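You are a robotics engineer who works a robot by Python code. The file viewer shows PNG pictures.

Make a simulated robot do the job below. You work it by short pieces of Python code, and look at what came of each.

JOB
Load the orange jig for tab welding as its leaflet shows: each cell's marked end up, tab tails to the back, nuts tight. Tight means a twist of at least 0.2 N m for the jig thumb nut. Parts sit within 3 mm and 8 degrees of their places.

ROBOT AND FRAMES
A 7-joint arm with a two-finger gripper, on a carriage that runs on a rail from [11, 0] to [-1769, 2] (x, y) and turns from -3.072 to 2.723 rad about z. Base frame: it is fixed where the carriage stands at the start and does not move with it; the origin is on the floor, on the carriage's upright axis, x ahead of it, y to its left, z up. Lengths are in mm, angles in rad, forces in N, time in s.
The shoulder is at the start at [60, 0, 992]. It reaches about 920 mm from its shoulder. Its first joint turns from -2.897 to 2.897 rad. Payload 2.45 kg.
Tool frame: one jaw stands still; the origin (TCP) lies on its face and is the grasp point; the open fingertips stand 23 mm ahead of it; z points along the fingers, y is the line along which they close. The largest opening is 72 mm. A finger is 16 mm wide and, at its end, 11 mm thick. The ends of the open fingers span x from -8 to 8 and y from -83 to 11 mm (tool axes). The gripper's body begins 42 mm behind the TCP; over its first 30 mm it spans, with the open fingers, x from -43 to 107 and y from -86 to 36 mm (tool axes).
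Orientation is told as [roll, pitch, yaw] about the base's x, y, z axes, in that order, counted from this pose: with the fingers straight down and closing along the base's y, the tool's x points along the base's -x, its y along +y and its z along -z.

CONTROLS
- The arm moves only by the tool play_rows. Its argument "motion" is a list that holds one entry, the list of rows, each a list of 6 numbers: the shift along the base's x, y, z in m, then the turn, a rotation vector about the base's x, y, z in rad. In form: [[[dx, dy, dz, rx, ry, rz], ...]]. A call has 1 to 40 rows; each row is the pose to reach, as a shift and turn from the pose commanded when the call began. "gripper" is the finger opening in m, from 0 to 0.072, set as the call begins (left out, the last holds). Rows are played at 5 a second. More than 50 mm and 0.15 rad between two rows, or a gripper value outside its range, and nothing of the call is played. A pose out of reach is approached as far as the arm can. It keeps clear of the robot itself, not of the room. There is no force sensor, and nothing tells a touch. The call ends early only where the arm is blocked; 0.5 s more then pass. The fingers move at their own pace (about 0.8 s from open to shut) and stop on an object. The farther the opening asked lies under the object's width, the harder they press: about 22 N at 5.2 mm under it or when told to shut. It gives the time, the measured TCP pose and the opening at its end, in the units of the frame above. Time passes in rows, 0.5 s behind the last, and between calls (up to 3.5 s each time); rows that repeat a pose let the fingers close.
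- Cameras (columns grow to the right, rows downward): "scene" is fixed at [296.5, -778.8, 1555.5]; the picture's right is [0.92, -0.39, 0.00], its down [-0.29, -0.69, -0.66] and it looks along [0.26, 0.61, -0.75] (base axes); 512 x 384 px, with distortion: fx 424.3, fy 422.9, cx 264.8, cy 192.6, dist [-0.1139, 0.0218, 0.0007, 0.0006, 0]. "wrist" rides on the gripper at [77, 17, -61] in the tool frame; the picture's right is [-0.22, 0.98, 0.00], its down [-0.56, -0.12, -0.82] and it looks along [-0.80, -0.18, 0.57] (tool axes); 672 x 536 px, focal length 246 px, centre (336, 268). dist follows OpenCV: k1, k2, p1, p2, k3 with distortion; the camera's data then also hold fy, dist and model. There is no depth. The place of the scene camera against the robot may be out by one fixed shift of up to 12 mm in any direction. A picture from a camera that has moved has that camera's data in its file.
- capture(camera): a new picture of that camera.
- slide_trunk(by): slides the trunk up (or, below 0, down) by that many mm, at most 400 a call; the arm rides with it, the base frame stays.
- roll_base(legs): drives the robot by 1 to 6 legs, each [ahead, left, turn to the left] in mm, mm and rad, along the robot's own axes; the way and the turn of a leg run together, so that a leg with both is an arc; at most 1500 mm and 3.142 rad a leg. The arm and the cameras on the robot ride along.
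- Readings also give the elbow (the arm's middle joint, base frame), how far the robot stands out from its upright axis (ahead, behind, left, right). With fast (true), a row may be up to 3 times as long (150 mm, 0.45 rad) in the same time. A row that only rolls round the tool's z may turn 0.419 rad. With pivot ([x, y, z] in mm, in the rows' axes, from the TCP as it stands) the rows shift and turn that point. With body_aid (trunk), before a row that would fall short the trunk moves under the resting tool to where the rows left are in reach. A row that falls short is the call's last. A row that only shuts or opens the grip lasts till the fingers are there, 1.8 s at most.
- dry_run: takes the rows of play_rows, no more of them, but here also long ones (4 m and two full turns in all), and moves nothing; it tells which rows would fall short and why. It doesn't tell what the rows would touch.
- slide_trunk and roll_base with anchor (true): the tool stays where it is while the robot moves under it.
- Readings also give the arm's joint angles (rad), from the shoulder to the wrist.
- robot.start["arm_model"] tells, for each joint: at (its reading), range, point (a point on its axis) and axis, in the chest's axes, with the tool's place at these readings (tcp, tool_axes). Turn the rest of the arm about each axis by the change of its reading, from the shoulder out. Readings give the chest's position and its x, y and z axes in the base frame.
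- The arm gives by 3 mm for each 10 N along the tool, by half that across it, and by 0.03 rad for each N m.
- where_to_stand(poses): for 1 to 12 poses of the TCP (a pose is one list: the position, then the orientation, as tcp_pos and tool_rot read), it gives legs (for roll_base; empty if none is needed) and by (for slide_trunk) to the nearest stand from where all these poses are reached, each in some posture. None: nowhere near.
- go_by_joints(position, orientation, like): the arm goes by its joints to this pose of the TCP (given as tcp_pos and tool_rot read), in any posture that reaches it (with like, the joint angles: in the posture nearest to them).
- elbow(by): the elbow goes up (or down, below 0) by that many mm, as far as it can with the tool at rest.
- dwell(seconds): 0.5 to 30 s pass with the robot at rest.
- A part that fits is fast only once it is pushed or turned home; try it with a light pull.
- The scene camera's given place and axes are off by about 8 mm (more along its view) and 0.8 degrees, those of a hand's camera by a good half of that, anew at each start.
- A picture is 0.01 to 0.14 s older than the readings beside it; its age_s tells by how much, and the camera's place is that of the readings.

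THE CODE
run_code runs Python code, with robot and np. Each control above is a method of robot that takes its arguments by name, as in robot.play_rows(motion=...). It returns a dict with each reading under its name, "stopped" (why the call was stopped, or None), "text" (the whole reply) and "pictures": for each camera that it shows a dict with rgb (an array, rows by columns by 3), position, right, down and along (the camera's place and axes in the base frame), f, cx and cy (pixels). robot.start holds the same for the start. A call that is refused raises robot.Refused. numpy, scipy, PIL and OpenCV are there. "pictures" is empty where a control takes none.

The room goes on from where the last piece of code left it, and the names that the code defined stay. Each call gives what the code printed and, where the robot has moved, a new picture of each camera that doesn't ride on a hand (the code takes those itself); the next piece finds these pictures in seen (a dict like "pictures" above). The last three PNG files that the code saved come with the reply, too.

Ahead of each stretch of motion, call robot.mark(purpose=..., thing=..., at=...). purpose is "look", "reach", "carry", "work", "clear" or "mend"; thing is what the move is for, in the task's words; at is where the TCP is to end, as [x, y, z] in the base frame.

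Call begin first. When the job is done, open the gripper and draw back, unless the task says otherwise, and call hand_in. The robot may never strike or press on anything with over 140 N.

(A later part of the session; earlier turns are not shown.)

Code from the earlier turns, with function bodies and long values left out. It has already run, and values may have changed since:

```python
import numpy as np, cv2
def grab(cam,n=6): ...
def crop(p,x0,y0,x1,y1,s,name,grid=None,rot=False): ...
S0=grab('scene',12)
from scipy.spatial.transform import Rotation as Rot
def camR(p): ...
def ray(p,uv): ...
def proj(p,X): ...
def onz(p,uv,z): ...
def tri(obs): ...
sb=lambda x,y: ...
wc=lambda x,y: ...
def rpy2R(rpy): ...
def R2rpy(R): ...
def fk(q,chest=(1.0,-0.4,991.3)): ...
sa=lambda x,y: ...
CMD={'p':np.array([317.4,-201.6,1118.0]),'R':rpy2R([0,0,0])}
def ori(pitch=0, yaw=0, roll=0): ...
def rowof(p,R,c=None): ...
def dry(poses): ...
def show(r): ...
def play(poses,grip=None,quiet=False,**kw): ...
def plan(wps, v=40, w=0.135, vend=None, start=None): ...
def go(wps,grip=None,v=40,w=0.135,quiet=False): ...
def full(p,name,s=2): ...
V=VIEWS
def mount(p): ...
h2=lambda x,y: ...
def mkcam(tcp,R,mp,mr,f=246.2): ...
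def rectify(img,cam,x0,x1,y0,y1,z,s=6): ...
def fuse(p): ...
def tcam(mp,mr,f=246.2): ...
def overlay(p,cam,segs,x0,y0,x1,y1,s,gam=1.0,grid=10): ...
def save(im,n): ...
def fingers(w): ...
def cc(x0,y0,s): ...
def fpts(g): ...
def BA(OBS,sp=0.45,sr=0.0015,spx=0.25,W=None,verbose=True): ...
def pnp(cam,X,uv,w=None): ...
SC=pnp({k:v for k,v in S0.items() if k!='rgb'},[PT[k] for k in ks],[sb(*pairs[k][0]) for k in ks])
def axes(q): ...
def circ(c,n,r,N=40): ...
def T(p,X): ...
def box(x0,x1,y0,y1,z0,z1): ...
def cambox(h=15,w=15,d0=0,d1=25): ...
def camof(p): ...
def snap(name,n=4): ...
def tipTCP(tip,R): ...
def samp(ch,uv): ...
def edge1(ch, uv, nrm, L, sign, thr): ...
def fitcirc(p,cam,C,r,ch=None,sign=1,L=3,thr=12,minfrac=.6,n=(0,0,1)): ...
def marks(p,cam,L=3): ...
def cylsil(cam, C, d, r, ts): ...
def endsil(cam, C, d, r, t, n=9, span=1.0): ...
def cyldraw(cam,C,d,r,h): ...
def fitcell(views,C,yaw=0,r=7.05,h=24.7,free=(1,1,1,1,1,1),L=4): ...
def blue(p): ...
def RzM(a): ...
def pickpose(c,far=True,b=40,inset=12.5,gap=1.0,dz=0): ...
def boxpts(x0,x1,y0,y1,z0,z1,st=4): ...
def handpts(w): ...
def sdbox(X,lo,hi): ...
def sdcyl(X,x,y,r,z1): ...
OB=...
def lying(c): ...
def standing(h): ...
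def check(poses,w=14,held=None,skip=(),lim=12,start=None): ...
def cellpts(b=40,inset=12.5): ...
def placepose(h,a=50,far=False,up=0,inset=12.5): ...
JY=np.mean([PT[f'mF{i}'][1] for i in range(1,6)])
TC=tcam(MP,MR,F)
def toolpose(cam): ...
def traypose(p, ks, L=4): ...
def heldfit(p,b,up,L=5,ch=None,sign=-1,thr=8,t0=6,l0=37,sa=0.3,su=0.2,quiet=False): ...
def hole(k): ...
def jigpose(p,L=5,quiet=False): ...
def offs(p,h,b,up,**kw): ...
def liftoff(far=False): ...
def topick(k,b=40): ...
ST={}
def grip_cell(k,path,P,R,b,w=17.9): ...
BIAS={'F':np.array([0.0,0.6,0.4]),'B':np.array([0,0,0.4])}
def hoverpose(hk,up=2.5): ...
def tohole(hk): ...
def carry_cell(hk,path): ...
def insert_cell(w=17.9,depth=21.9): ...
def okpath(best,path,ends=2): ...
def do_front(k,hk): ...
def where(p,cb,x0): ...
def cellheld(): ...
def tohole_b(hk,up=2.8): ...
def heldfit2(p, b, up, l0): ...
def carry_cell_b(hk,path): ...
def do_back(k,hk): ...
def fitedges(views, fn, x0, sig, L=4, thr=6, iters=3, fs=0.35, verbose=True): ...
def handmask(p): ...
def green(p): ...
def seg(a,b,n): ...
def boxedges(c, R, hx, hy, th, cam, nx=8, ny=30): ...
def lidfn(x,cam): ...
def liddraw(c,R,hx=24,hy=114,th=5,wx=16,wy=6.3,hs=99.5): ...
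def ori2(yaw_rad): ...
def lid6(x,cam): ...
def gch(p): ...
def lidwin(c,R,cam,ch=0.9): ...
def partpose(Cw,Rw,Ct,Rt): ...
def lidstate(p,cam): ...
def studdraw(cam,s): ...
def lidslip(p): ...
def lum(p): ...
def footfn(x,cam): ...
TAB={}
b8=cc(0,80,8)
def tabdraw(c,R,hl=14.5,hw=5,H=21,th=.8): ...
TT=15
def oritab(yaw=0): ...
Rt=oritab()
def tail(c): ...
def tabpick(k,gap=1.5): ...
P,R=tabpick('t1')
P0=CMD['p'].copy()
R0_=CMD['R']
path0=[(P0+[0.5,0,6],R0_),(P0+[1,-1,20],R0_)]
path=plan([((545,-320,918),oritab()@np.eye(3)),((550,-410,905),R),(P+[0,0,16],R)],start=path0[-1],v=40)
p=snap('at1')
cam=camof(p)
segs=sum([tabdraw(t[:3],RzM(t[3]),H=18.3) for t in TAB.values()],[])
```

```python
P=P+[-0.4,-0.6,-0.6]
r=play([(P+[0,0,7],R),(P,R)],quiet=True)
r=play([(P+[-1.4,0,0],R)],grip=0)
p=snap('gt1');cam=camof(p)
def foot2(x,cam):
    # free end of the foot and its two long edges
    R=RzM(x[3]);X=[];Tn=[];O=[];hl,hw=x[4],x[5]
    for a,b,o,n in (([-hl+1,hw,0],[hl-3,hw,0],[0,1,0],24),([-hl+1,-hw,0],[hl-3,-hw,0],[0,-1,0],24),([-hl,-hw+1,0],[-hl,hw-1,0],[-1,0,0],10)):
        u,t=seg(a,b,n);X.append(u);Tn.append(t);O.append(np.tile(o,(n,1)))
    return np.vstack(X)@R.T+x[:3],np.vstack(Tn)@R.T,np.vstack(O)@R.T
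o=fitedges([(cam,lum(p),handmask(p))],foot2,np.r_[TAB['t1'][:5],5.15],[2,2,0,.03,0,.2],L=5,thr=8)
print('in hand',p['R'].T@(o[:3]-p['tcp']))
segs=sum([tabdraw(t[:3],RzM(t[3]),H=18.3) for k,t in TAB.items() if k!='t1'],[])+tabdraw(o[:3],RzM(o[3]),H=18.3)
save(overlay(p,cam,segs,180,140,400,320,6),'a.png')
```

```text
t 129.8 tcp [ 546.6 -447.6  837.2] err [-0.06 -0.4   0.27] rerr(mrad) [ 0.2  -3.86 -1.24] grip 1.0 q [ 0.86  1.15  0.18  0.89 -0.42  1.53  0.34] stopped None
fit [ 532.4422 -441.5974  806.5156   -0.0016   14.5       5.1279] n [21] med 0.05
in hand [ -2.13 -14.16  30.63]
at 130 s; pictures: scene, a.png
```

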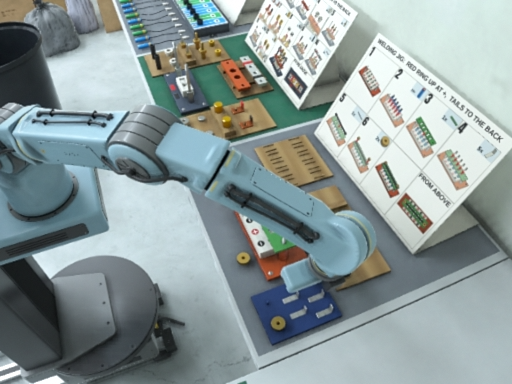

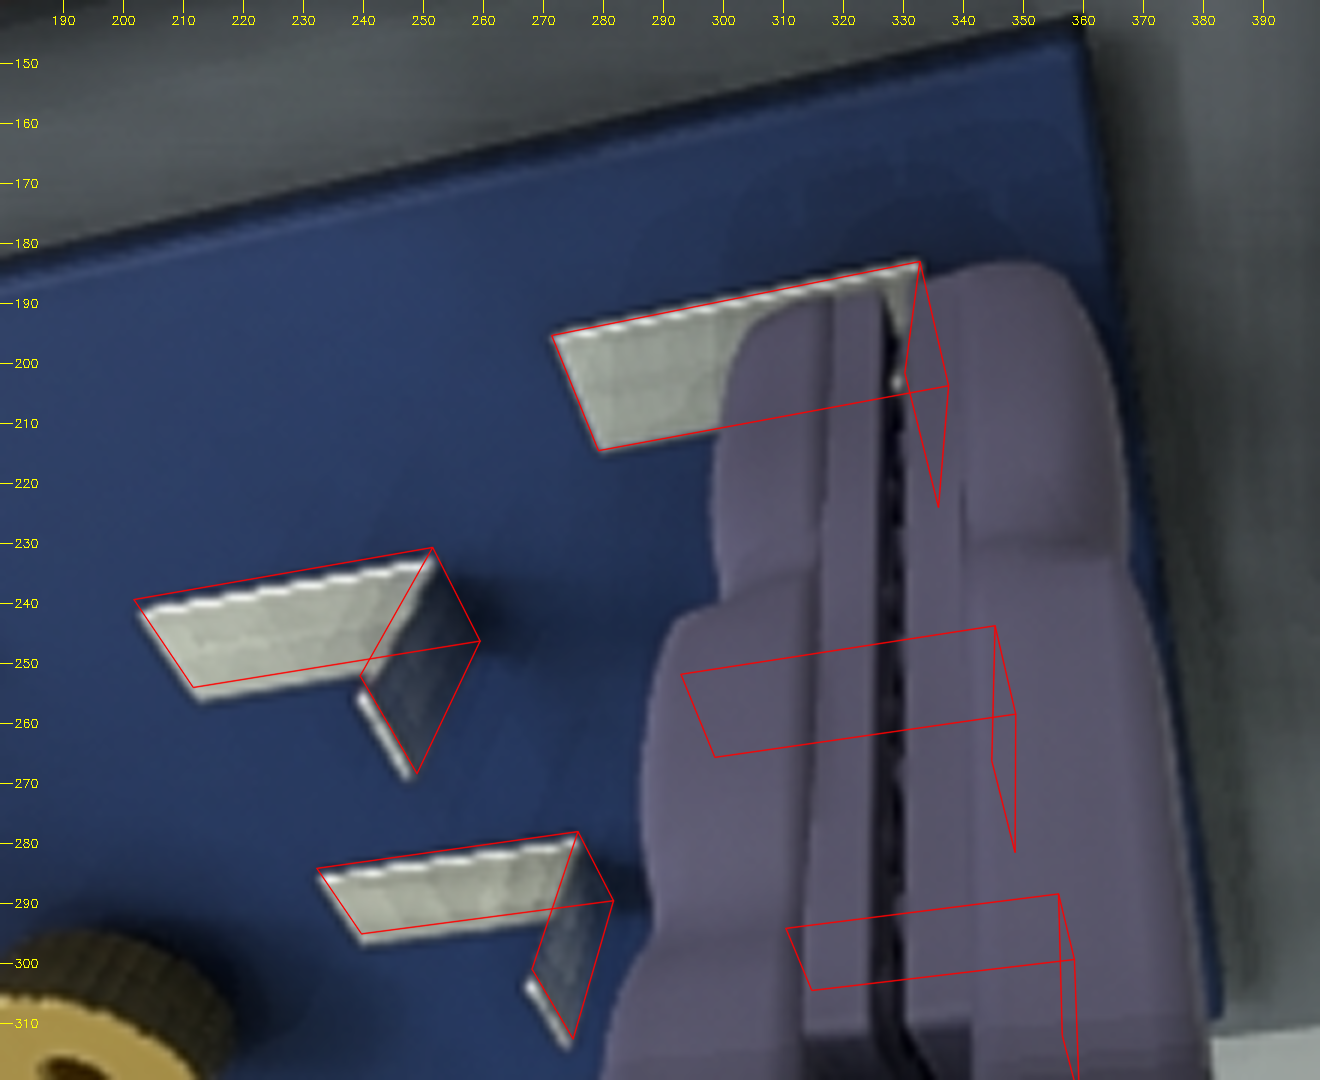

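```python
LZ=865.05
def win(i): return np.array([510.2+.04*(3-i),JY+31.97*(3-i),LZ])
def tabheld(p,k):
    cam=camof(p);o=fitedges([(cam,lum(p),handmask(p))],foot2,np.r_[TAB[k][:2]+[.7,-.8],806.1,0,14.5,5.13],[2,2,0,.03,0,.1],L=5,thr=8)
    ST['tab']=p['R'].T@(o[:3]-p['tcp']);ST['tabR']=p['R'].T@RzM(o[3]);ST['tabimg']=p;print('in hand',ST['tab'])
tabheld(V['gt1'],'t1')
BIAS['T']=np.array([0.6,0.1,0.5])
def towin(i):
    R=oritab(-0.001);Ph=win(i)+[0,0,3.5]-R@ST['tab']-BIAS['T'];P=CMD['p']
    xo=552
    return plan([(P+[0,0,22],CMD['R']),((max(P[0]*.5+xo*.5,535),max(P[1]+30,-425),905),R),((xo-8,min(Ph[1]-28,-360) if i==5 else Ph[1]-40,925),R),(Ph+[0,0,14],R)],v=40)+[(Ph+[0,0,5],R),(Ph,R)]
def tabpts(): return np.vstack([boxpts(-14.5,14.5,-5,5,-1,0,3)])@ST['tabR'].T+ST['tab']
def winfn(x,cam):
    R=RzM(x[3]);a=boxedges(x[:3],R,23.96,113.7,4.6,cam,ny=60);X=[a[0]];Tn=[a[1]];O=[a[2]]
    return np.vstack(X),np.vstack(Tn),np.vstack(O)
def carry_tab(i,path):
    robot.mark(purpose='carry',thing='tab',at=list(path[-1][0]-[0,0,8]))
    r=play(path);ST['i']=i
    p=snap('ht%d'%i);cam=jigpose(p);p['cam']=cam;t,R=toolpose(cam)
    C=t+R@ST['tab'];Rw=R@ST['tabR'];ST['e']=C-win(i)
    print('tab-window',ST['e'],'rot',Rot.from_matrix(Rw).as_rotvec()*1e3,'tcp-cmd',t-CMD['p'])
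    segs=tabdraw(C,Rw,H=18.3)+[(s,(0,255,255)) for s in liddraw(win(3),RzM(-.00125),23.96,113.7,4.6)[6:]]
    save(overlay(p,cam,segs,220,90,380,260,7),'a.png')
OB.pop('t1')
path=towin(1);best=check(path,w=1,held=tabpts(),lim=12)
if okpath(best,path): carry_tab(1,path)
```

```text
fit [ 532.2712 -441.7579  806.1      -0.0004   14.5       5.1415] n [21] med 0.04
in hand [ -2.4  -14.33  30.99]
rows 11 near: {'held/lid': (2.0, 11), 'held/blue': (6.4, 1), 'held/stud2': (6.7, 4), 'held/sB1': (7.5, 11), 'held/sF1': (7.6, 11), 'fixed/lid': (9.3, 11), 'moving/lid': (9.3, 11), 'held/table': (12.0, 1)}
t 132.3 tcp [ 522.7 -211.9  898.2] err [-1.3   0.46 -0.4 ] rerr(mrad) [ 2.2  -1.93  0.28] grip 1.0 q [ 0.68  0.68  0.25  1.72 -0.17  1.02  0.75] stopped None
jig: shift [ 0.82  0.35 -0.18] rot [ 0.63 -0.35 -0.71] 5 marks rms 0.04
tab-window [-0.06  0.15  2.6 ] rot [ 1.47  0.93 -0.83] tcp-cmd [ 0.47  0.19 -0.38]
at 132 s; pictures: scene, a.png
```

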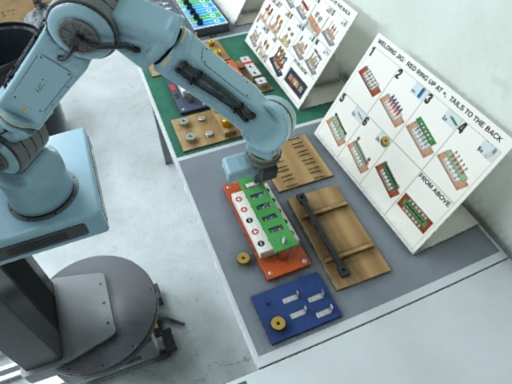

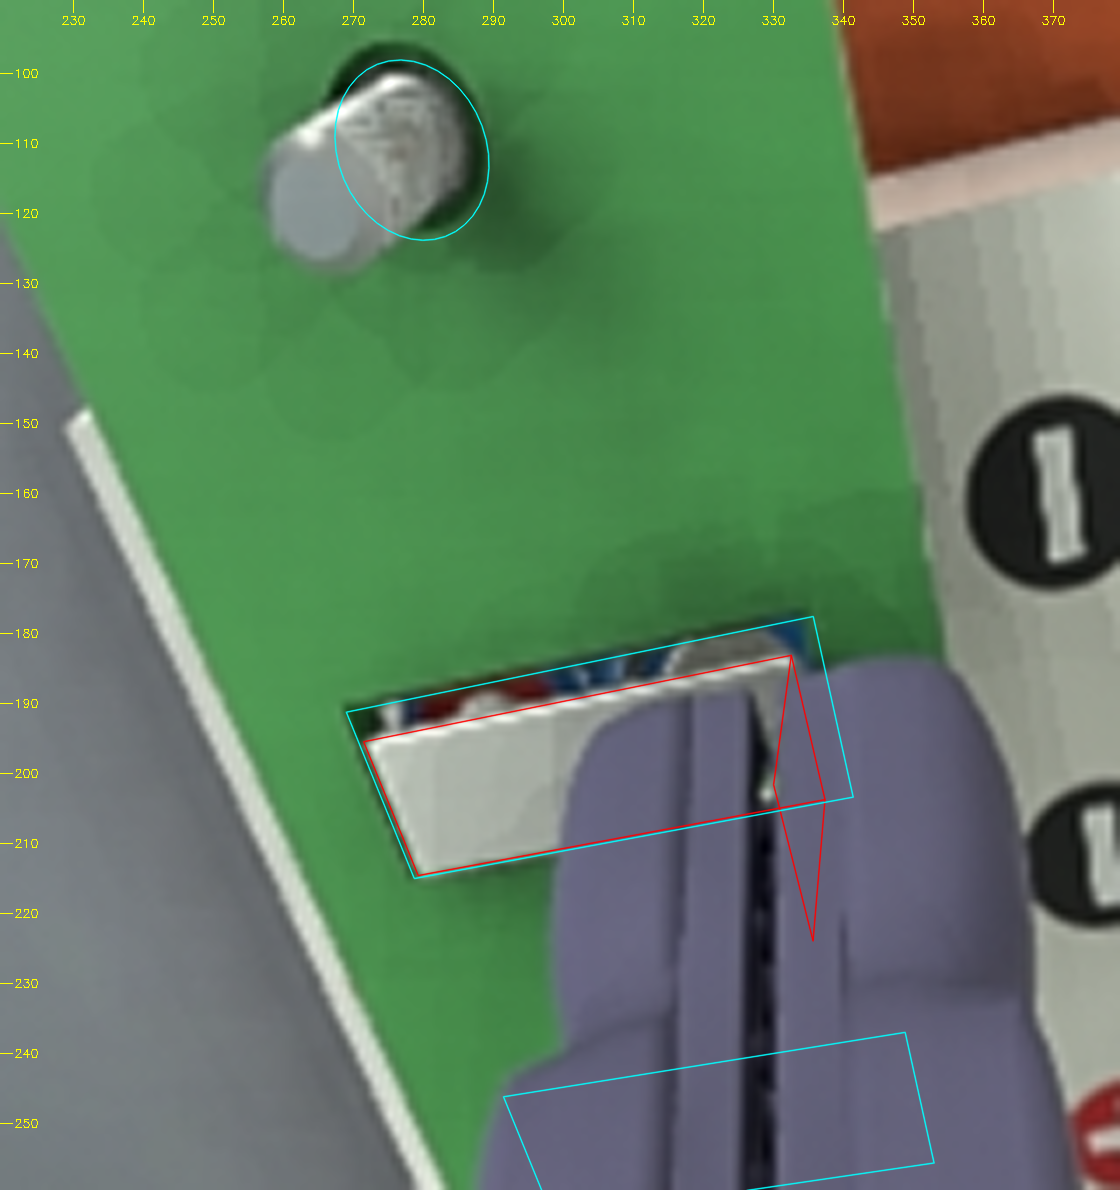

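```python
_win=win
def win(i): return _win(i)+[0,0.3,0]
ST['e'][1]-=0.3
def set_tab():
    e=ST['e'];i=ST['i'];R=CMD['R'];P0=CMD['p']-[e[0],e[1],0];D=e[2]+4.4
    r=play([(P0-[0,0,z],R) for z in (1.2,D*.65,D)])
    p=snap('it%d'%i);cam=jigpose(p);t,Rr=toolpose(cam);C=t+Rr@ST['tab'];print('pred',C-win(i),'tcp-cmd',t-CMD['p'])
    segs=tabdraw(C,Rr@ST['tabR'],H=18.3)
    a=overlay(p,cam,segs,250,160,360,240,7)
    o=fitedges([(TC,lum(p),handmask(p))],lambda x,c:[(q-np.r_[0,0,0])@ST['tabR'].T+(ST['tab'] if j==0 else 0) for j,q in enumerate(foot2(x,c))],[0,0,0,0,14.5,5.13],[1,1,0,.03,0,0],L=3,thr=8)
    good=(C-win(i))[2]<-3.3 and not r['stopped']
    if good:
        robot.mark(purpose='clear',thing='tab',at=list(CMD['p']+[1,0,25]))
        r=play([(CMD['p']+[1.2,0,0],R)],grip=9)
        p=snap('rt%d'%i);cam=jigpose(p,quiet=True)
        a=np.hstack([a,overlay(p,cam,tabdraw(win(i)-[0,0,4.25],np.eye(3),H=18.3),250,160,360,240,7)])
        OB['tail%d'%i]=tail(win(i)-[0,0,4.25])
    save(a,'b.png');return good
print(set_tab())
```

```text
t 133.2 tcp [ 523.  -213.1  893.1] err [-1.06 -0.89  1.5 ] rerr(mrad) [ 0.2  -3.86 -0.24] grip 1.0 q [ 0.68  0.69  0.24  1.73 -0.16  1.    0.75] stopped None
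jig: shift [1.03 0.01 0.21] rot [ 0.01 -0.43 -0.41] 5 marks rms 0.05
pred [ 0.06 -0.41 -3.46] tcp-cmd [ 0.5  -0.2   0.58]
fit [-0.7213 -0.0241  0.     -0.0058 14.5     5.13  ] n [23] med 0.06
t 133.9 tcp [ 524.6 -211.7  892.9] err [-0.66  0.51  1.3 ] rerr(mrad) [ 0.2  -3.86 -0.24] grip 7.8 q [ 0.68  0.69  0.24  1.72 -0.16  1.    0.75] stopped None
True
at 134 s; pictures: scene, b.png
```

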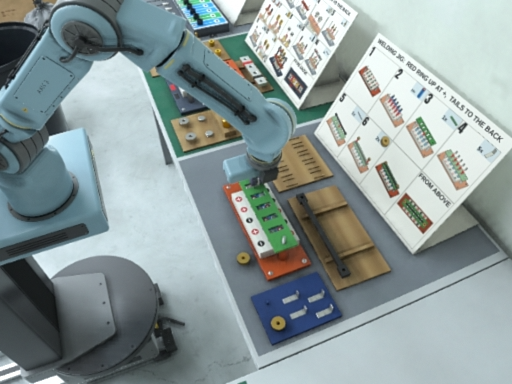

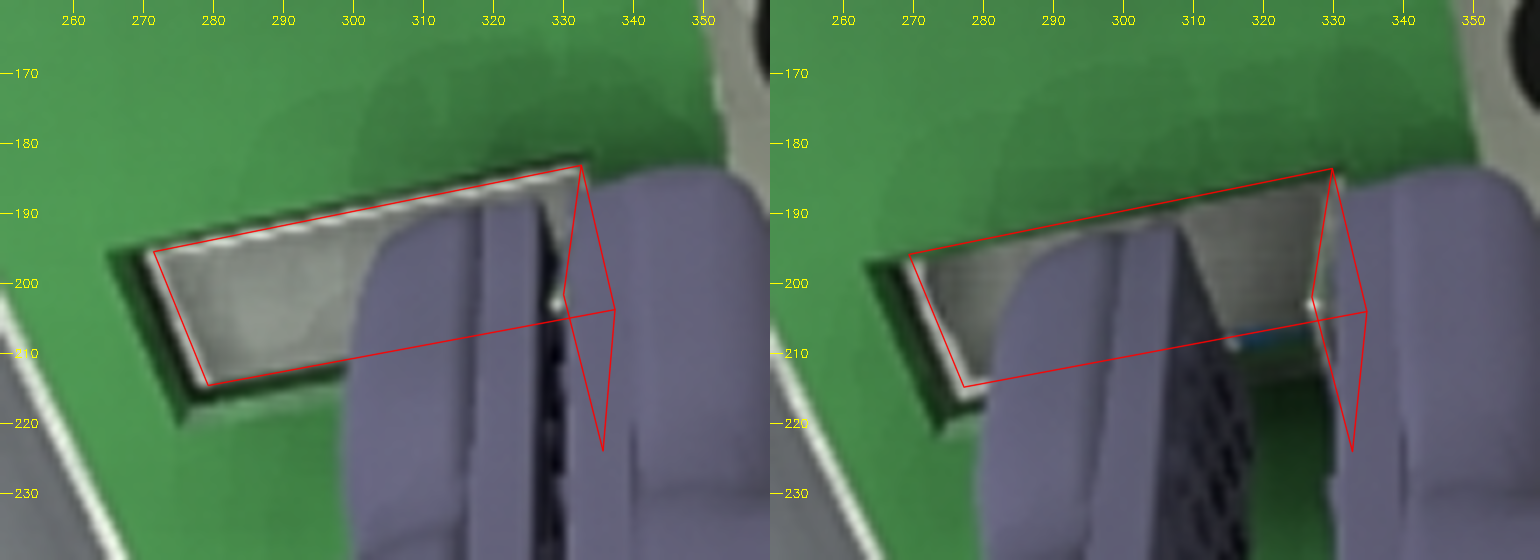

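```python
BIAS['T']=np.array([0.5,0.0,0.0])
def do_tab(k,i):
    P,R=tabpick(k);P=P+[-0.5,-0.8,-0.6];P0=CMD['p'].copy()
    wps=[(P0+[1,-1,17],R)]
    if P0[1]>-320: wps.append(((540,max(P0[1]-60,-345),922),R))
    wps+=[((max(540*.6+P[0]*.4,528),-400,915),R),(P+[0,0,16],R)]
    path=plan(wps,v=42)
    best=check(path+[(P,R)],w=8.5,lim=8,skip=(k,))
    if not all(v[0]>3 or v[1]==1 for v in best.values()): return False
    robot.mark(purpose='reach',thing='tab',at=list(P))
    r=play(path)
    if r['stopped']: return False
    p=snap('a'+k);cam=camof(p)
    o=fitedges([(cam,lum(p),handmask(p))],foot2,np.r_[TAB[k][:2]+[0,-.8],806.1,0,14.5,5.13],[2,2,0,.03,0,.1],L=5,thr=8)
    im=overlay(p,cam,tabdraw(o[:3],RzM(o[3]),H=18.3),250,150,360,230,7)
    q=samp(lum(p),proj(cam,o[:3]+np.array([[-10,0,0],[-5,2,0],[0,3,0]])))
    if np.abs(o[:2]-TAB[k][:2]-[0,-.8]).max()>1.3 or np.nanmin(q)<90: full(p,'a.png');print(q);return False
    r=play([(P+[0,0,7],R),(P,R)],quiet=True);OB.pop(k)
    r=play([(P+[-1.4,0,0],R)],grip=0)
    p=snap('g'+k);tabheld(p,k)
    save(np.hstack([im,overlay(p,TC,tabdraw(ST['tab'],ST['tabR'],H=18.3),250,150,360,230,7)]),'c.png')
    if np.abs(ST['tab']-[-2.4,-14.33,31]).max()>1.5: return False
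    path=towin(i);best=check(path,w=1,held=tabpts(),lim=8)
    if not okpath(best,path): return False
    carry_tab(i,path);return True
def towin(i):
    R=oritab(-0.001);Ph=win(i)+[0,0,3.3]-R@ST['tab']-BIAS['T'];P=CMD['p']
    wps=[(P+[0,0,22],CMD['R']),((P[0]*.5+545*.5,-425,908),R),((541,-372,929),R)]
    if i<4: wps.append(((532,Ph[1]-40,925),R))
    return plan(wps+[(Ph+[0,0,16],R)],v=42)+[(Ph+[0,0,5],R),(Ph,R)]
print(do_tab('t2',2))
```

```text
rows 10 near: {'fixed/tail1': (0.2, 1), 'moving/tail1': (7.0, 1), 'fixed/blue': (7.0, 10), 'moving/blue': (7.0, 10)}
t 136.2 tcp [ 547.7 -480.1  853.6] err [-0.19  1.13  0.74] rerr(mrad) [ 2.2  -3.86 -1.24] grip 7.8 q [ 0.87  1.25  0.16  0.61 -0.52  1.77  0.21] stopped None
fit [ 531.4724 -475.6508  806.1      -0.0017   14.5       5.1434] n [34] med 0.06
t 137.6 tcp [ 545.6 -481.1  836.8] err [-0.89  0.13 -0.06] rerr(mrad) [ 0.2  -3.86 -1.24] grip 0.8 q [ 0.87  1.26  0.16  0.63 -0.5   1.73  0.23] stopped None
fit [ 531.7769 -475.4758  806.1       0.0034   14.5       5.1531] n [23] med 0.03
in hand [ -2.32 -14.54  31.29]
rows 10 near: {'held/lid': (2.3, 10), 'held/blue': (6.8, 1), 'held/sB2': (7.8, 10), 'held/sF2': (7.9, 10)}
t 140.1 tcp [ 524.5 -242.9  898.2] err [ 0.23  1.18 -0.97] rerr(mrad) [ 0.2  -3.86 -0.24] grip 0.8 q [ 0.73  0.72  0.26  1.66 -0.22  1.07  0.71] stopped None
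jig: shift [0.74 0.47 0.37] rot [ 0.46 -0.42 -1.06] 5 marks rms 0.03
tab-window [0.37 0.55 3.28] rot [ 0.49 -0.35  2.5 ] tcp-cmd [0.79 0.5  0.01]
True
at 140 s; pictures: scene, c.png, a.png
```

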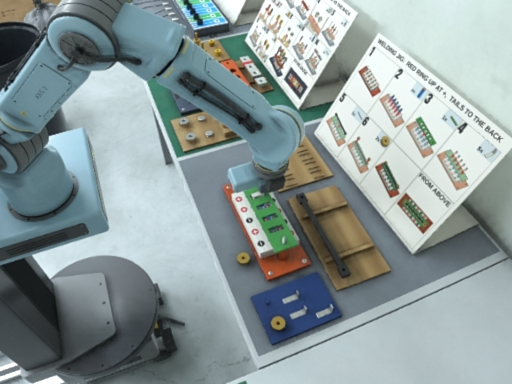

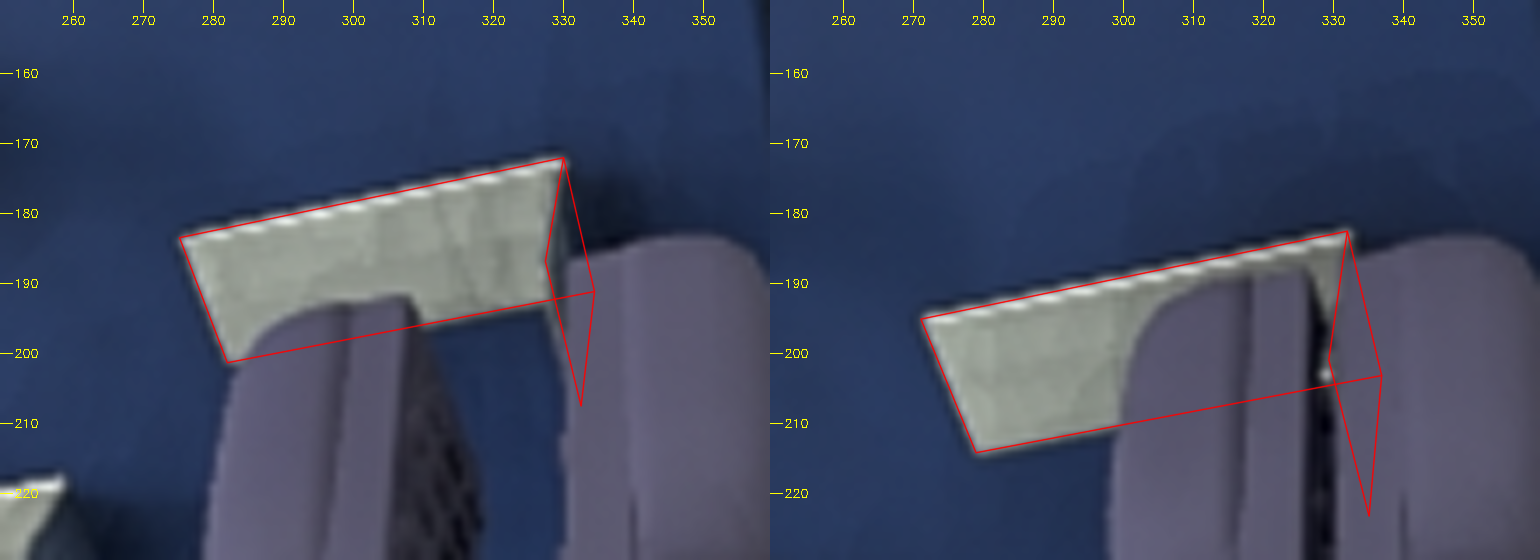

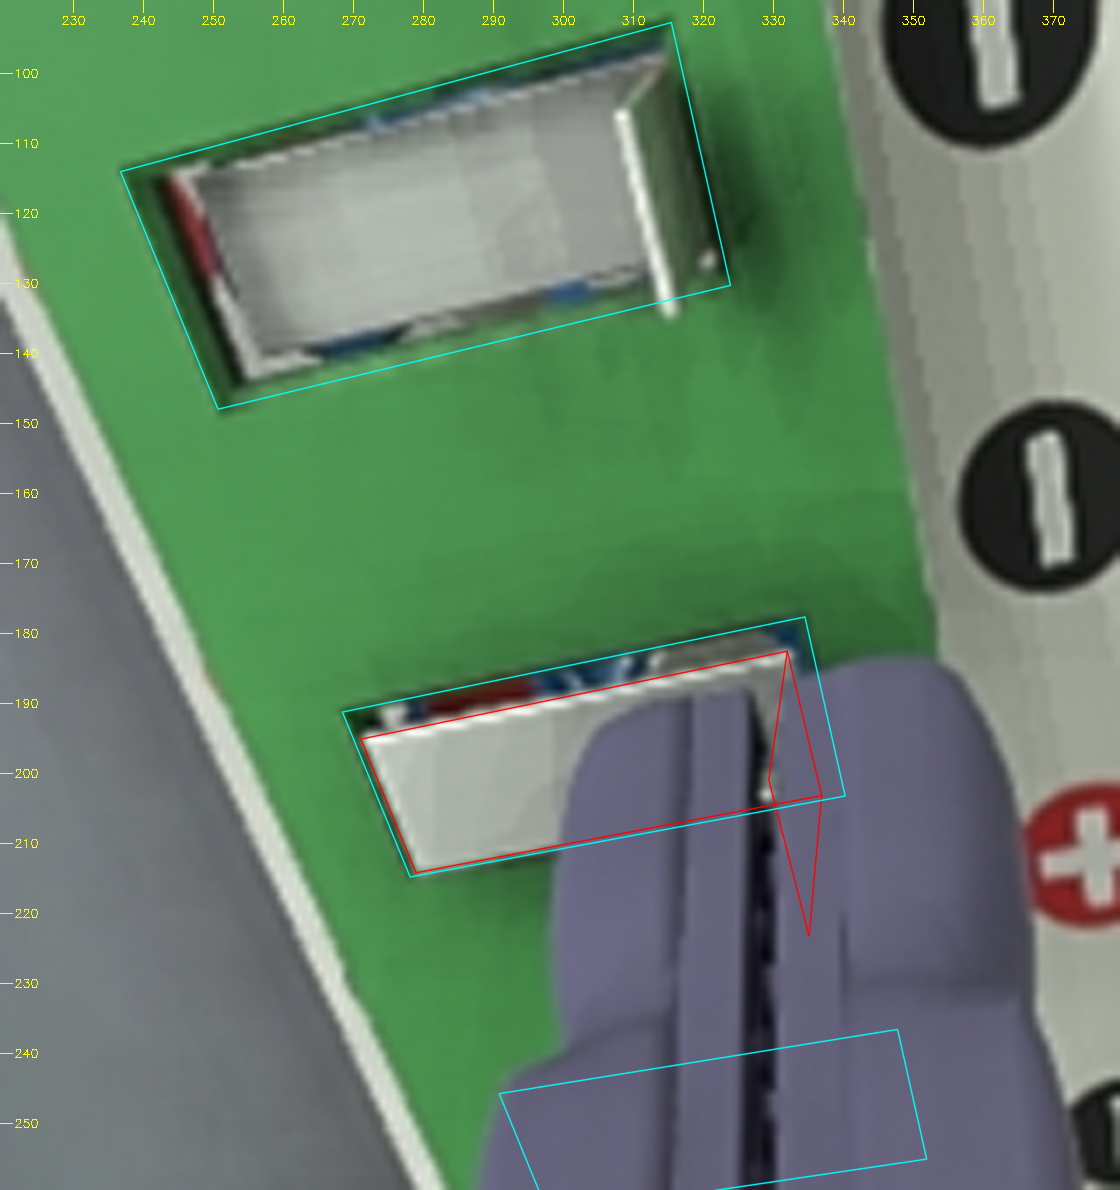

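```python
ST['e'][1]-=0.15
ok=set_tab();print(ok)
import inspect
TT=6
def do_tab(k,i):
    P,R=tabpick(k);P=P+[-0.5,-0.8,-0.6];P0=CMD['p'].copy()
    wps=[(P0+[1,-1,17],CMD['R'])]
    if P0[1]>-320: wps.append(((540,max(P0[1]-60,-345),922),R))
    wps+=[((max(540*.6+P[0]*.4,532),-400,918),R),(P+[0,0,16],R)]
    path=plan(wps,v=42)
    best=check(path+[(P,R)],w=8.5,lim=8,skip=(k,))
    if not all(v[0]>3 or v[1]==1 for v in best.values()): return False
    if 'every row' not in robot.dry_run(motion=[[rowof(a,b) for a,b in path+[(P,R)]]])['text']: print('reach');return False
    robot.mark(purpose='reach',thing='tab',at=list(P))
    r=play(path)
    if r['stopped']: return False
    p=snap('a'+k);cam=camof(p)
    o=fitedges([(cam,lum(p),handmask(p))],foot2,np.r_[TAB[k][:2]+[0,-.8],806.1,0,14.5,5.13],[2,2,0,.03,0,.1],L=5,thr=8)
    im=overlay(p,cam,tabdraw(o[:3],RzM(o[3]),H=18.3),250,140,360,230,7)
    q=samp(lum(p),proj(cam,o[:3]+np.array([[-10,0,0],[-5,2,0],[0,3,0]])))
    if np.abs(o[:2]-TAB[k][:2]-[0,-.8]).max()>1.3 or np.nanmin(q)<90: full(p,'a.png');print(q);return False
    r=play([(P+[0,0,7],R),(P,R)],quiet=True);OB.pop(k)
    r=play([(P+[-1.4,0,0],R)],grip=0)
    p=snap('g'+k);tabheld(p,k)
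    save(np.hstack([im,overlay(p,TC,tabdraw(ST['tab'],ST['tabR'],H=18.3),250,140,360,230,7)]),'c.png')
    a=np.radians(TT)
    if np.abs(ST['tab']-[-8.5*np.sin(a),-14.4,23+8.5*np.cos(a)]).max()>1.5: return False
    path=towin(i);best=check(path,w=1,held=tabpts(),lim=8)
    if not okpath(best,path): return False
    carry_tab(i,path);return True
if ok: print(do_tab('t3',3))
```

```text
t 141.0 tcp [ 523.2 -246.3  892.6] err [-0.7  -1.82  1.1 ] rerr(mrad) [ 2.2  -3.86 -0.24] grip 0.8 q [ 0.73  0.73  0.26  1.66 -0.21  1.06  0.71] stopped None
jig: shift [1.06 0.61 0.01] rot [ 0.64 -0.4  -0.86] 5 marks rms 0.04
pred [ 0.11 -0.69 -3.9 ] tcp-cmd [ 0.89 -0.37  0.5 ]
fit [-0.7569 -0.0502  0.     -0.0125 14.5     5.13  ] n [25] med 0.06
t 141.7 tcp [ 524.6 -245.   892.3] err [-0.5  -0.52  0.8 ] rerr(mrad) [ 0.2  -3.86 -0.24] grip 8.3 q [ 0.73  0.73  0.26  1.66 -0.21  1.06  0.71] stopped None
True
rows 10 near: {'fixed/tail2': (0.0, 1), 'moving/tail2': (7.2, 1)}
t 143.9 tcp [ 548.1 -512.1  852.1] err [ 0.23 -0.51 -1.29] rerr(mrad) [5.28 1.99 0.01] grip 8.3 q [ 0.85  1.26  0.11  0.56 -0.53  1.67  0.25] stopped None
fit [ 530.4662 -509.7265  806.1      -0.0004   14.5       5.2126] n [40] med 0.09
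t 145.5 tcp [ 546.4 -513.2  838.6] err [-0.07 -1.61  1.21] rerr(mrad) [ 3.28 -0.   -0.2 ] grip 0.9 q [ 0.86  1.28  0.11  0.59 -0.52  1.63  0.27] stopped None
fit [ 532.1548 -510.2895  806.1       0.0004   14.5       5.1996] n [38] med 0.07
in hand [ -1.03 -14.38  31.65]
rows 10 near: {'held/lid': (2.3, 10), 'held/blue': (6.4, 1), 'held/stud2': (6.8, 5), 'held/sF3': (7.8, 10), 'held/sB3': (7.8, 10)}
t 147.9 tcp [ 522.2 -273.1  900. ] err [-1.87 -0.63  0.06] rerr(mrad) [ 1.28 -1.99 -0.41] grip 0.9 q [ 0.67  0.7   0.16  1.66 -0.28  0.99  0.78] stopped None
jig: shift [ 0.71  0.76 -0.41] rot [ 1.02 -0.29 -0.4 ] 4 marks rms 0.03
tab-window [-0.52  0.34  2.9 ] rot [-0.4  -0.45 -1.31] tcp-cmd [-0.06  0.26 -0.38]
True
at 148 s; pictures: scene, b.png, c.png, a.png
```

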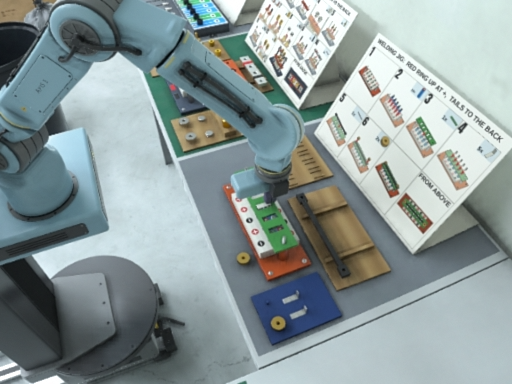

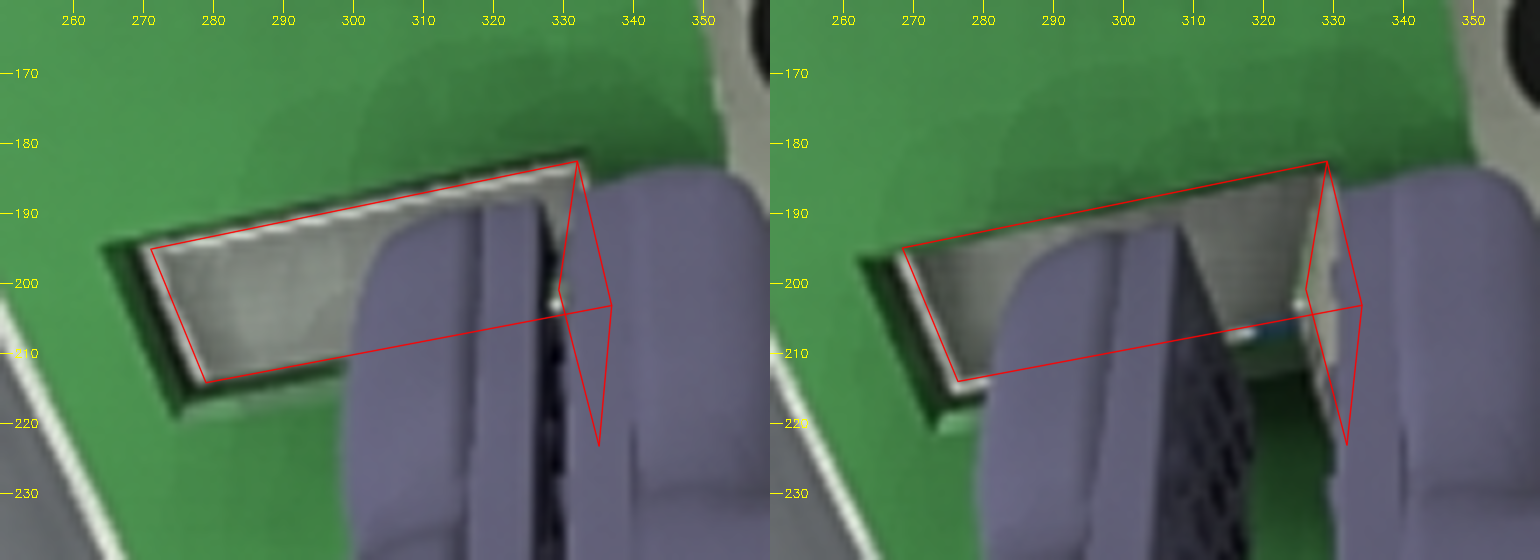

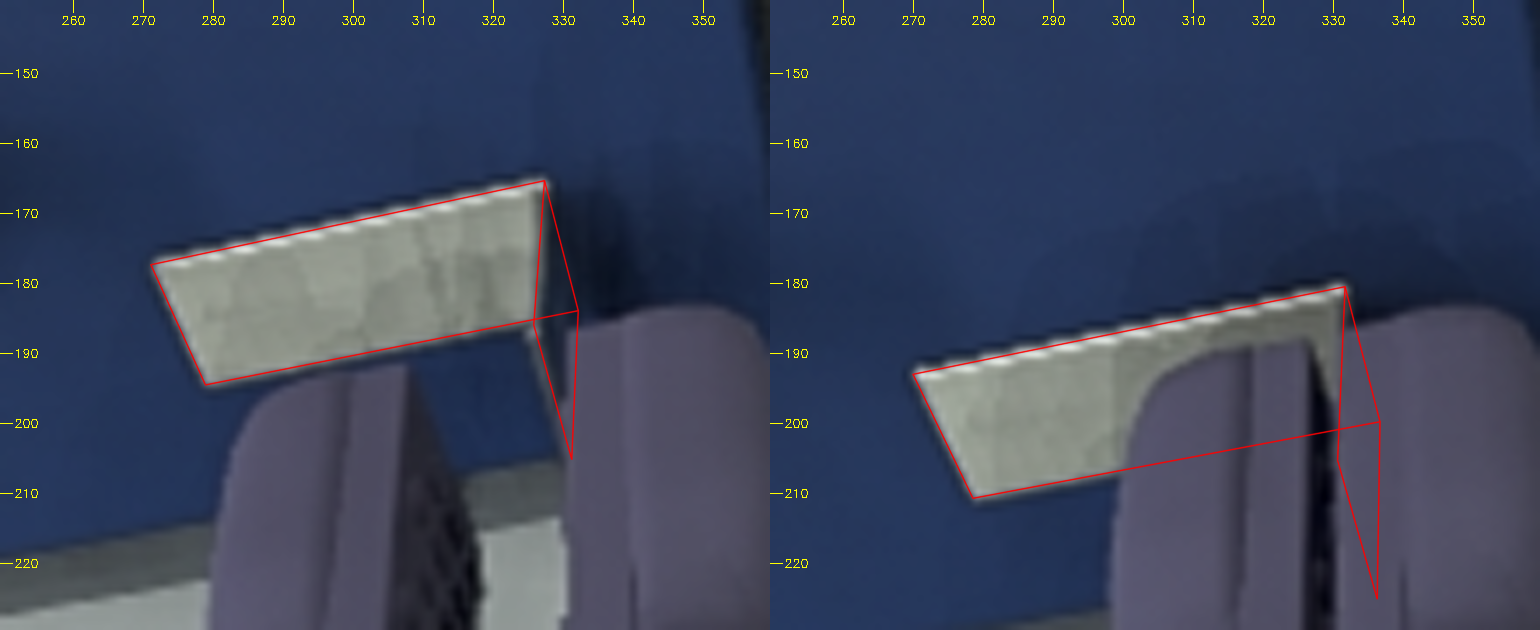

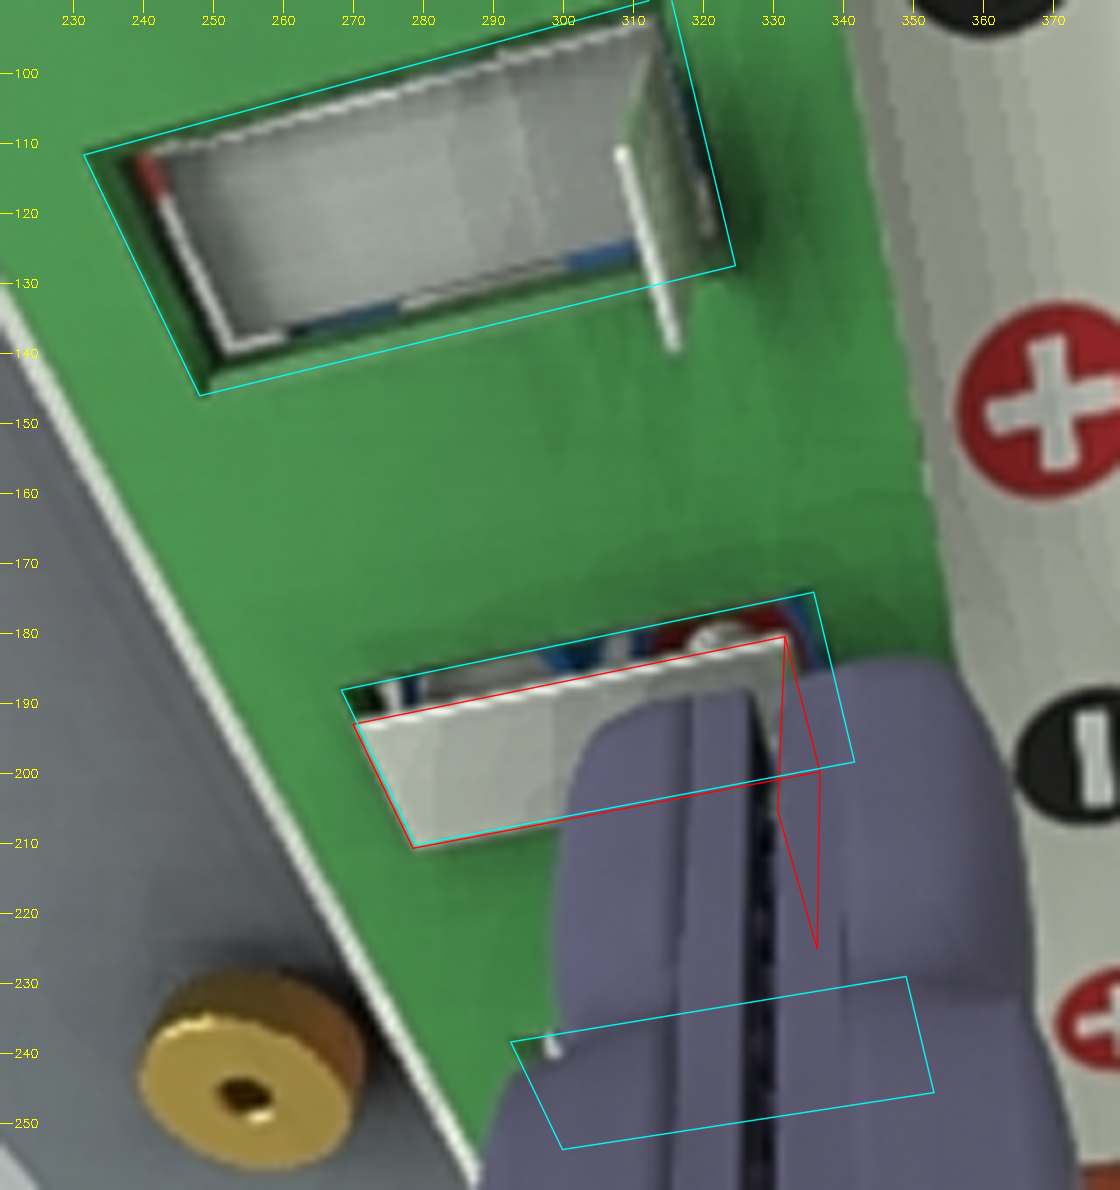

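```python
ST['e'][1]-=0.3
ok=set_tab();print(ok)
TT=15
if ok: print(do_tab('t4',4))
```

```text
t 148.9 tcp [ 523.2 -271.3  893.5] err [-1.39  1.21  0.87] rerr(mrad) [ 1.28 -1.99 -0.41] grip 0.9 q [ 0.67  0.71  0.16  1.66 -0.28  0.98  0.78] stopped None
jig: shift [1.25 0.23 0.18] rot [ 0.58 -0.46 -0.62] 4 marks rms 0.05
pred [ 0.97  0.4  -3.75] tcp-cmd [0.89 0.37 0.28]
fit [-1.2766 -1.3849  0.      0.012  14.5     5.13  ] n [21] med 0.13
t 149.7 tcp [ 525.6 -272.7  892.9] err [-0.19 -0.19  0.27] rerr(mrad) [ 1.28 -1.99 -0.41] grip 8.1 q [ 0.67  0.71  0.16  1.65 -0.28  0.98  0.78] stopped None
True
rows 8 near: {'fixed/tail3': (0.8, 1), 'moving/tail3': (6.7, 1), 'fixed/blue': (6.7, 8), 'moving/blue': (6.7, 8)}
t 151.6 tcp [ 500.3 -465.6  851.6] err [-1.81 -1.25 -1.02] rerr(mrad) [-2.8  0.  -1.2] grip 8.1 q [ 0.93  1.07  0.17  1.02 -0.41  1.49  0.29] stopped None
fit [ 485.9088 -458.034   806.1      -0.0029   14.5       5.1505] n [36] med 0.08
t 153.1 tcp [ 499.8 -465.1  837.7] err [-0.91 -0.75  1.08] rerr(mrad) [-2.8  -1.93 -1.72] grip 0.7 q [ 0.94  1.09  0.17  1.03 -0.39  1.45  0.3 ] stopped None
fit [ 486.0481 -458.4319  806.1      -0.0004   14.5       5.1324] n [26] med 0.05
in hand [ -2.08 -14.11  31.35]
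rows 9 near: {'held/lid': (2.3, 9), 'held/blue': (5.8, 1), 'held/sF4': (7.8, 9), 'held/sB4': (7.8, 9)}
t 155.4 tcp [ 522.3 -307.7  901.4] err [-1.47  0.56  2.23] rerr(mrad) [-2.8  0.  -0.2] grip 0.7 q [ 0.8   0.79  0.24  1.5  -0.28  1.2   0.6 ] stopped None
jig: shift [ 1.    0.4  -0.22] rot [ 0.38 -0.4  -0.3 ] 3 marks rms 0.03
tab-window [0.18 0.52 3.75] rot [ 0.05  0.23 -1.08] tcp-cmd [0.65 0.56 0.47]
True
at 155 s; pictures: scene, b.png, c.png, a.png
```

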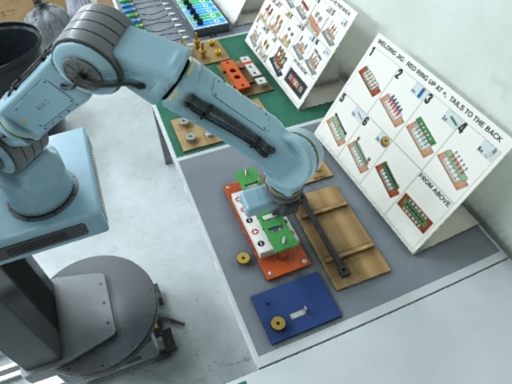

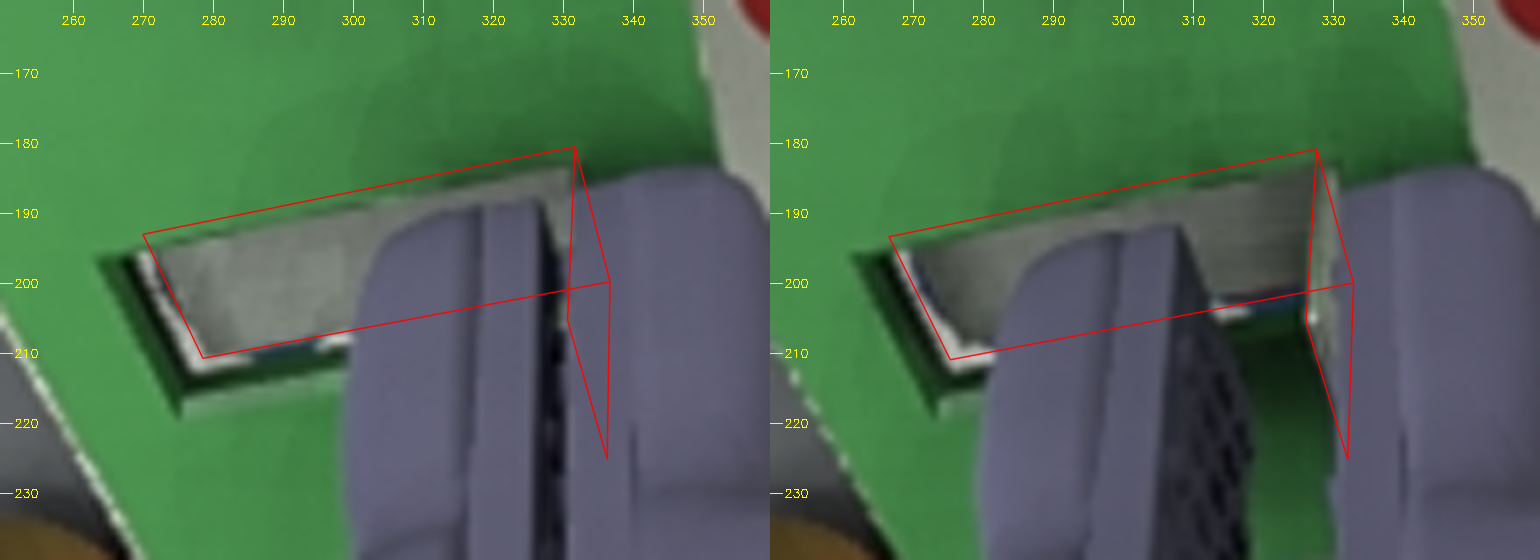

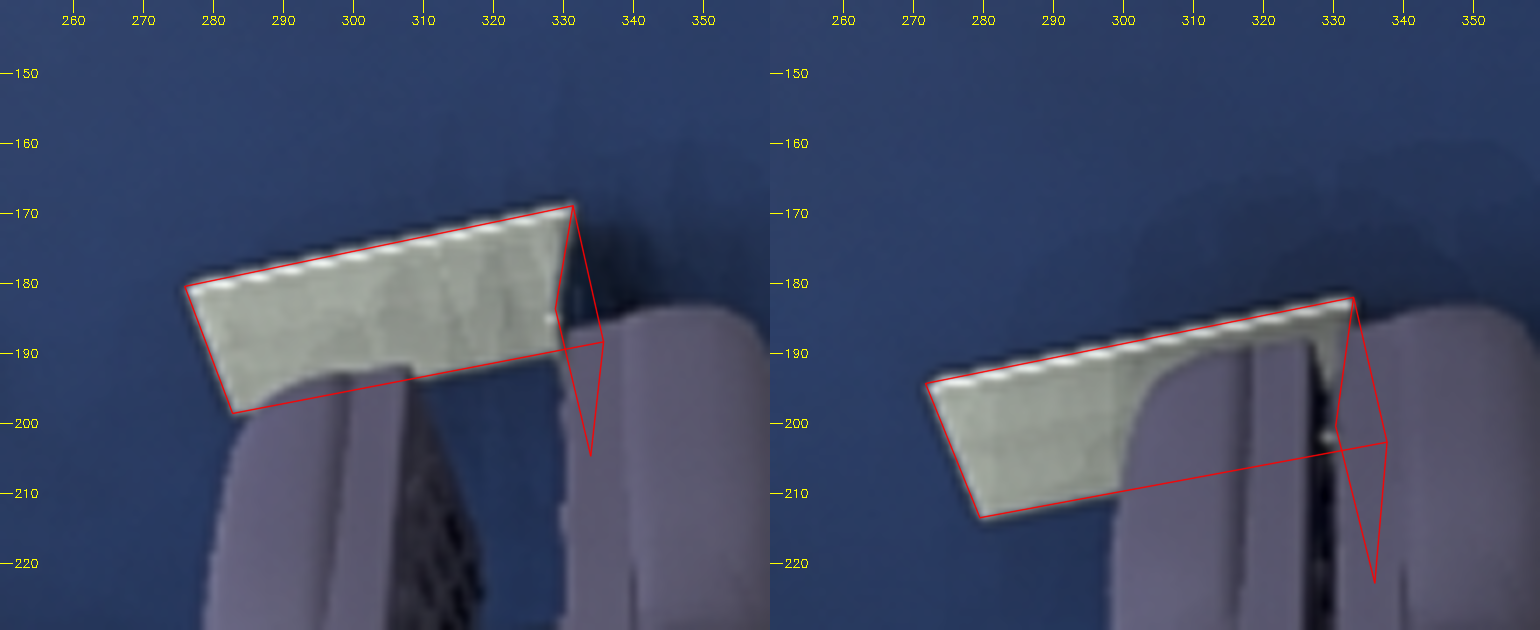

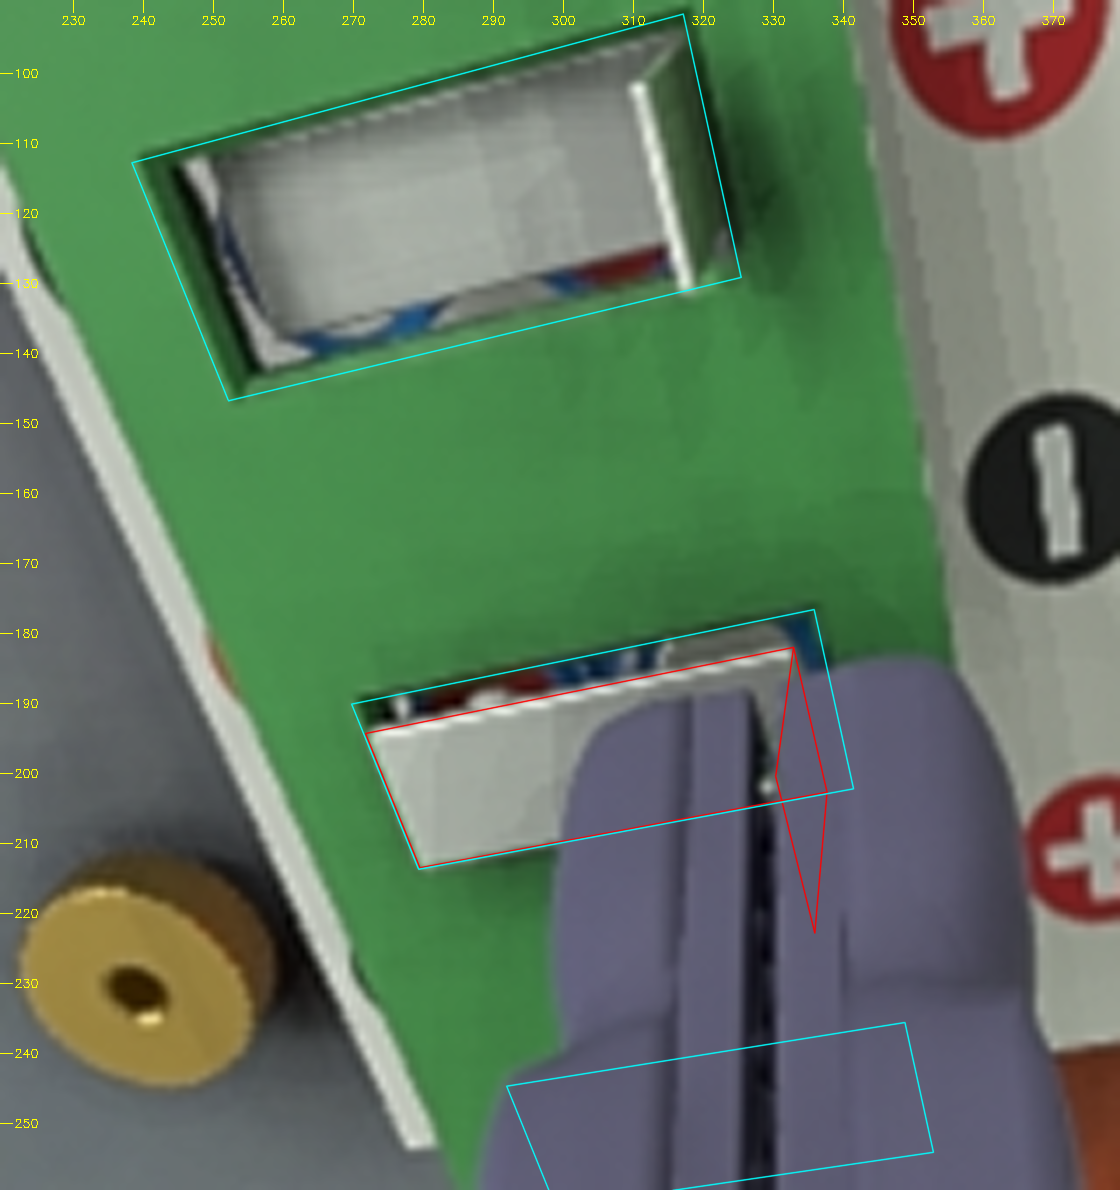

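```python
ST['e'][1]-=0.1;ST['e'][0]+=0.1
ok=set_tab();print(ok)
TT=12
if ok: print(do_tab('t5',5))
```

```text
t 156.4 tcp [ 523.5 -308.5  892. ] err [0.01 0.18 0.98] rerr(mrad) [-2.8  0.  -0.2] grip 0.7 q [ 0.8   0.8   0.24  1.5  -0.28  1.18  0.6 ] stopped None
jig: shift [0.92 0.1  0.23] rot [ 0.14 -0.4  -0.3 ] 3 marks rms 0.04
pred [ 0.11 -0.25 -4.4 ] tcp-cmd [0.88 0.21 0.46]
fit [-0.606  -0.806   0.      0.0018 14.5     5.13  ] n [20] med 0.07
t 157.1 tcp [ 524.7 -308.   892.3] err [0.01 0.68 1.28] rerr(mrad) [-2.8  0.  -0.2] grip 8.1 q [ 0.8   0.8   0.24  1.5  -0.28  1.19  0.6 ] stopped None
True
rows 8 near: {'fixed/tail4': (-0.2, 1), 'fixed/blue': (7.0, 8), 'moving/blue': (7.0, 8), 'moving/tail4': (7.4, 1)}
t 159.0 tcp [ 501.1 -497.7  852.1] err [-0.97 -0.58 -0.68] rerr(mrad) [-2.44  3.91  3.62] grip 8.1 q [ 0.93  1.13  0.14  0.87 -0.45  1.55  0.25] stopped None
fit [ 485.127  -492.4773  806.1      -0.0005   14.5       5.18  ] n [36] med 0.09
t 160.4 tcp [ 500.9 -497.3  837.1] err [ 0.23 -0.18  0.32] rerr(mrad) [-2.44  1.96  1.21] grip 1.1 q [ 0.93  1.15  0.14  0.88 -0.44  1.51  0.26] stopped None
fit [ 486.1905 -492.8441  806.1       0.0043   14.5       5.1806] n [23] med 0.06
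in hand [ -1.81 -14.55  30.73]
rows 9 near: {'held/lid': (2.3, 9), 'held/blue': (6.3, 1), 'held/sF5': (7.8, 9), 'held/sB5': (7.8, 9)}
t 162.5 tcp [ 524.  -338.   899.9] err [-0.17  0.75  1.11] rerr(mrad) [-2.44  1.96  2.21] grip 1.1 q [ 0.81  0.81  0.21  1.43 -0.33  1.22  0.58] stopped None
jig: shift [ 0.91  0.99 -0.08] rot [ 0.39 -0.4   0.32] 2 marks rms 0.02
tab-window [0.11 0.55 3.52] rot [ 0.06 -0.91  4.26] tcp-cmd [0.63 0.62 0.22]
True
at 163 s; pictures: scene, b.png, c.png, a.png
```

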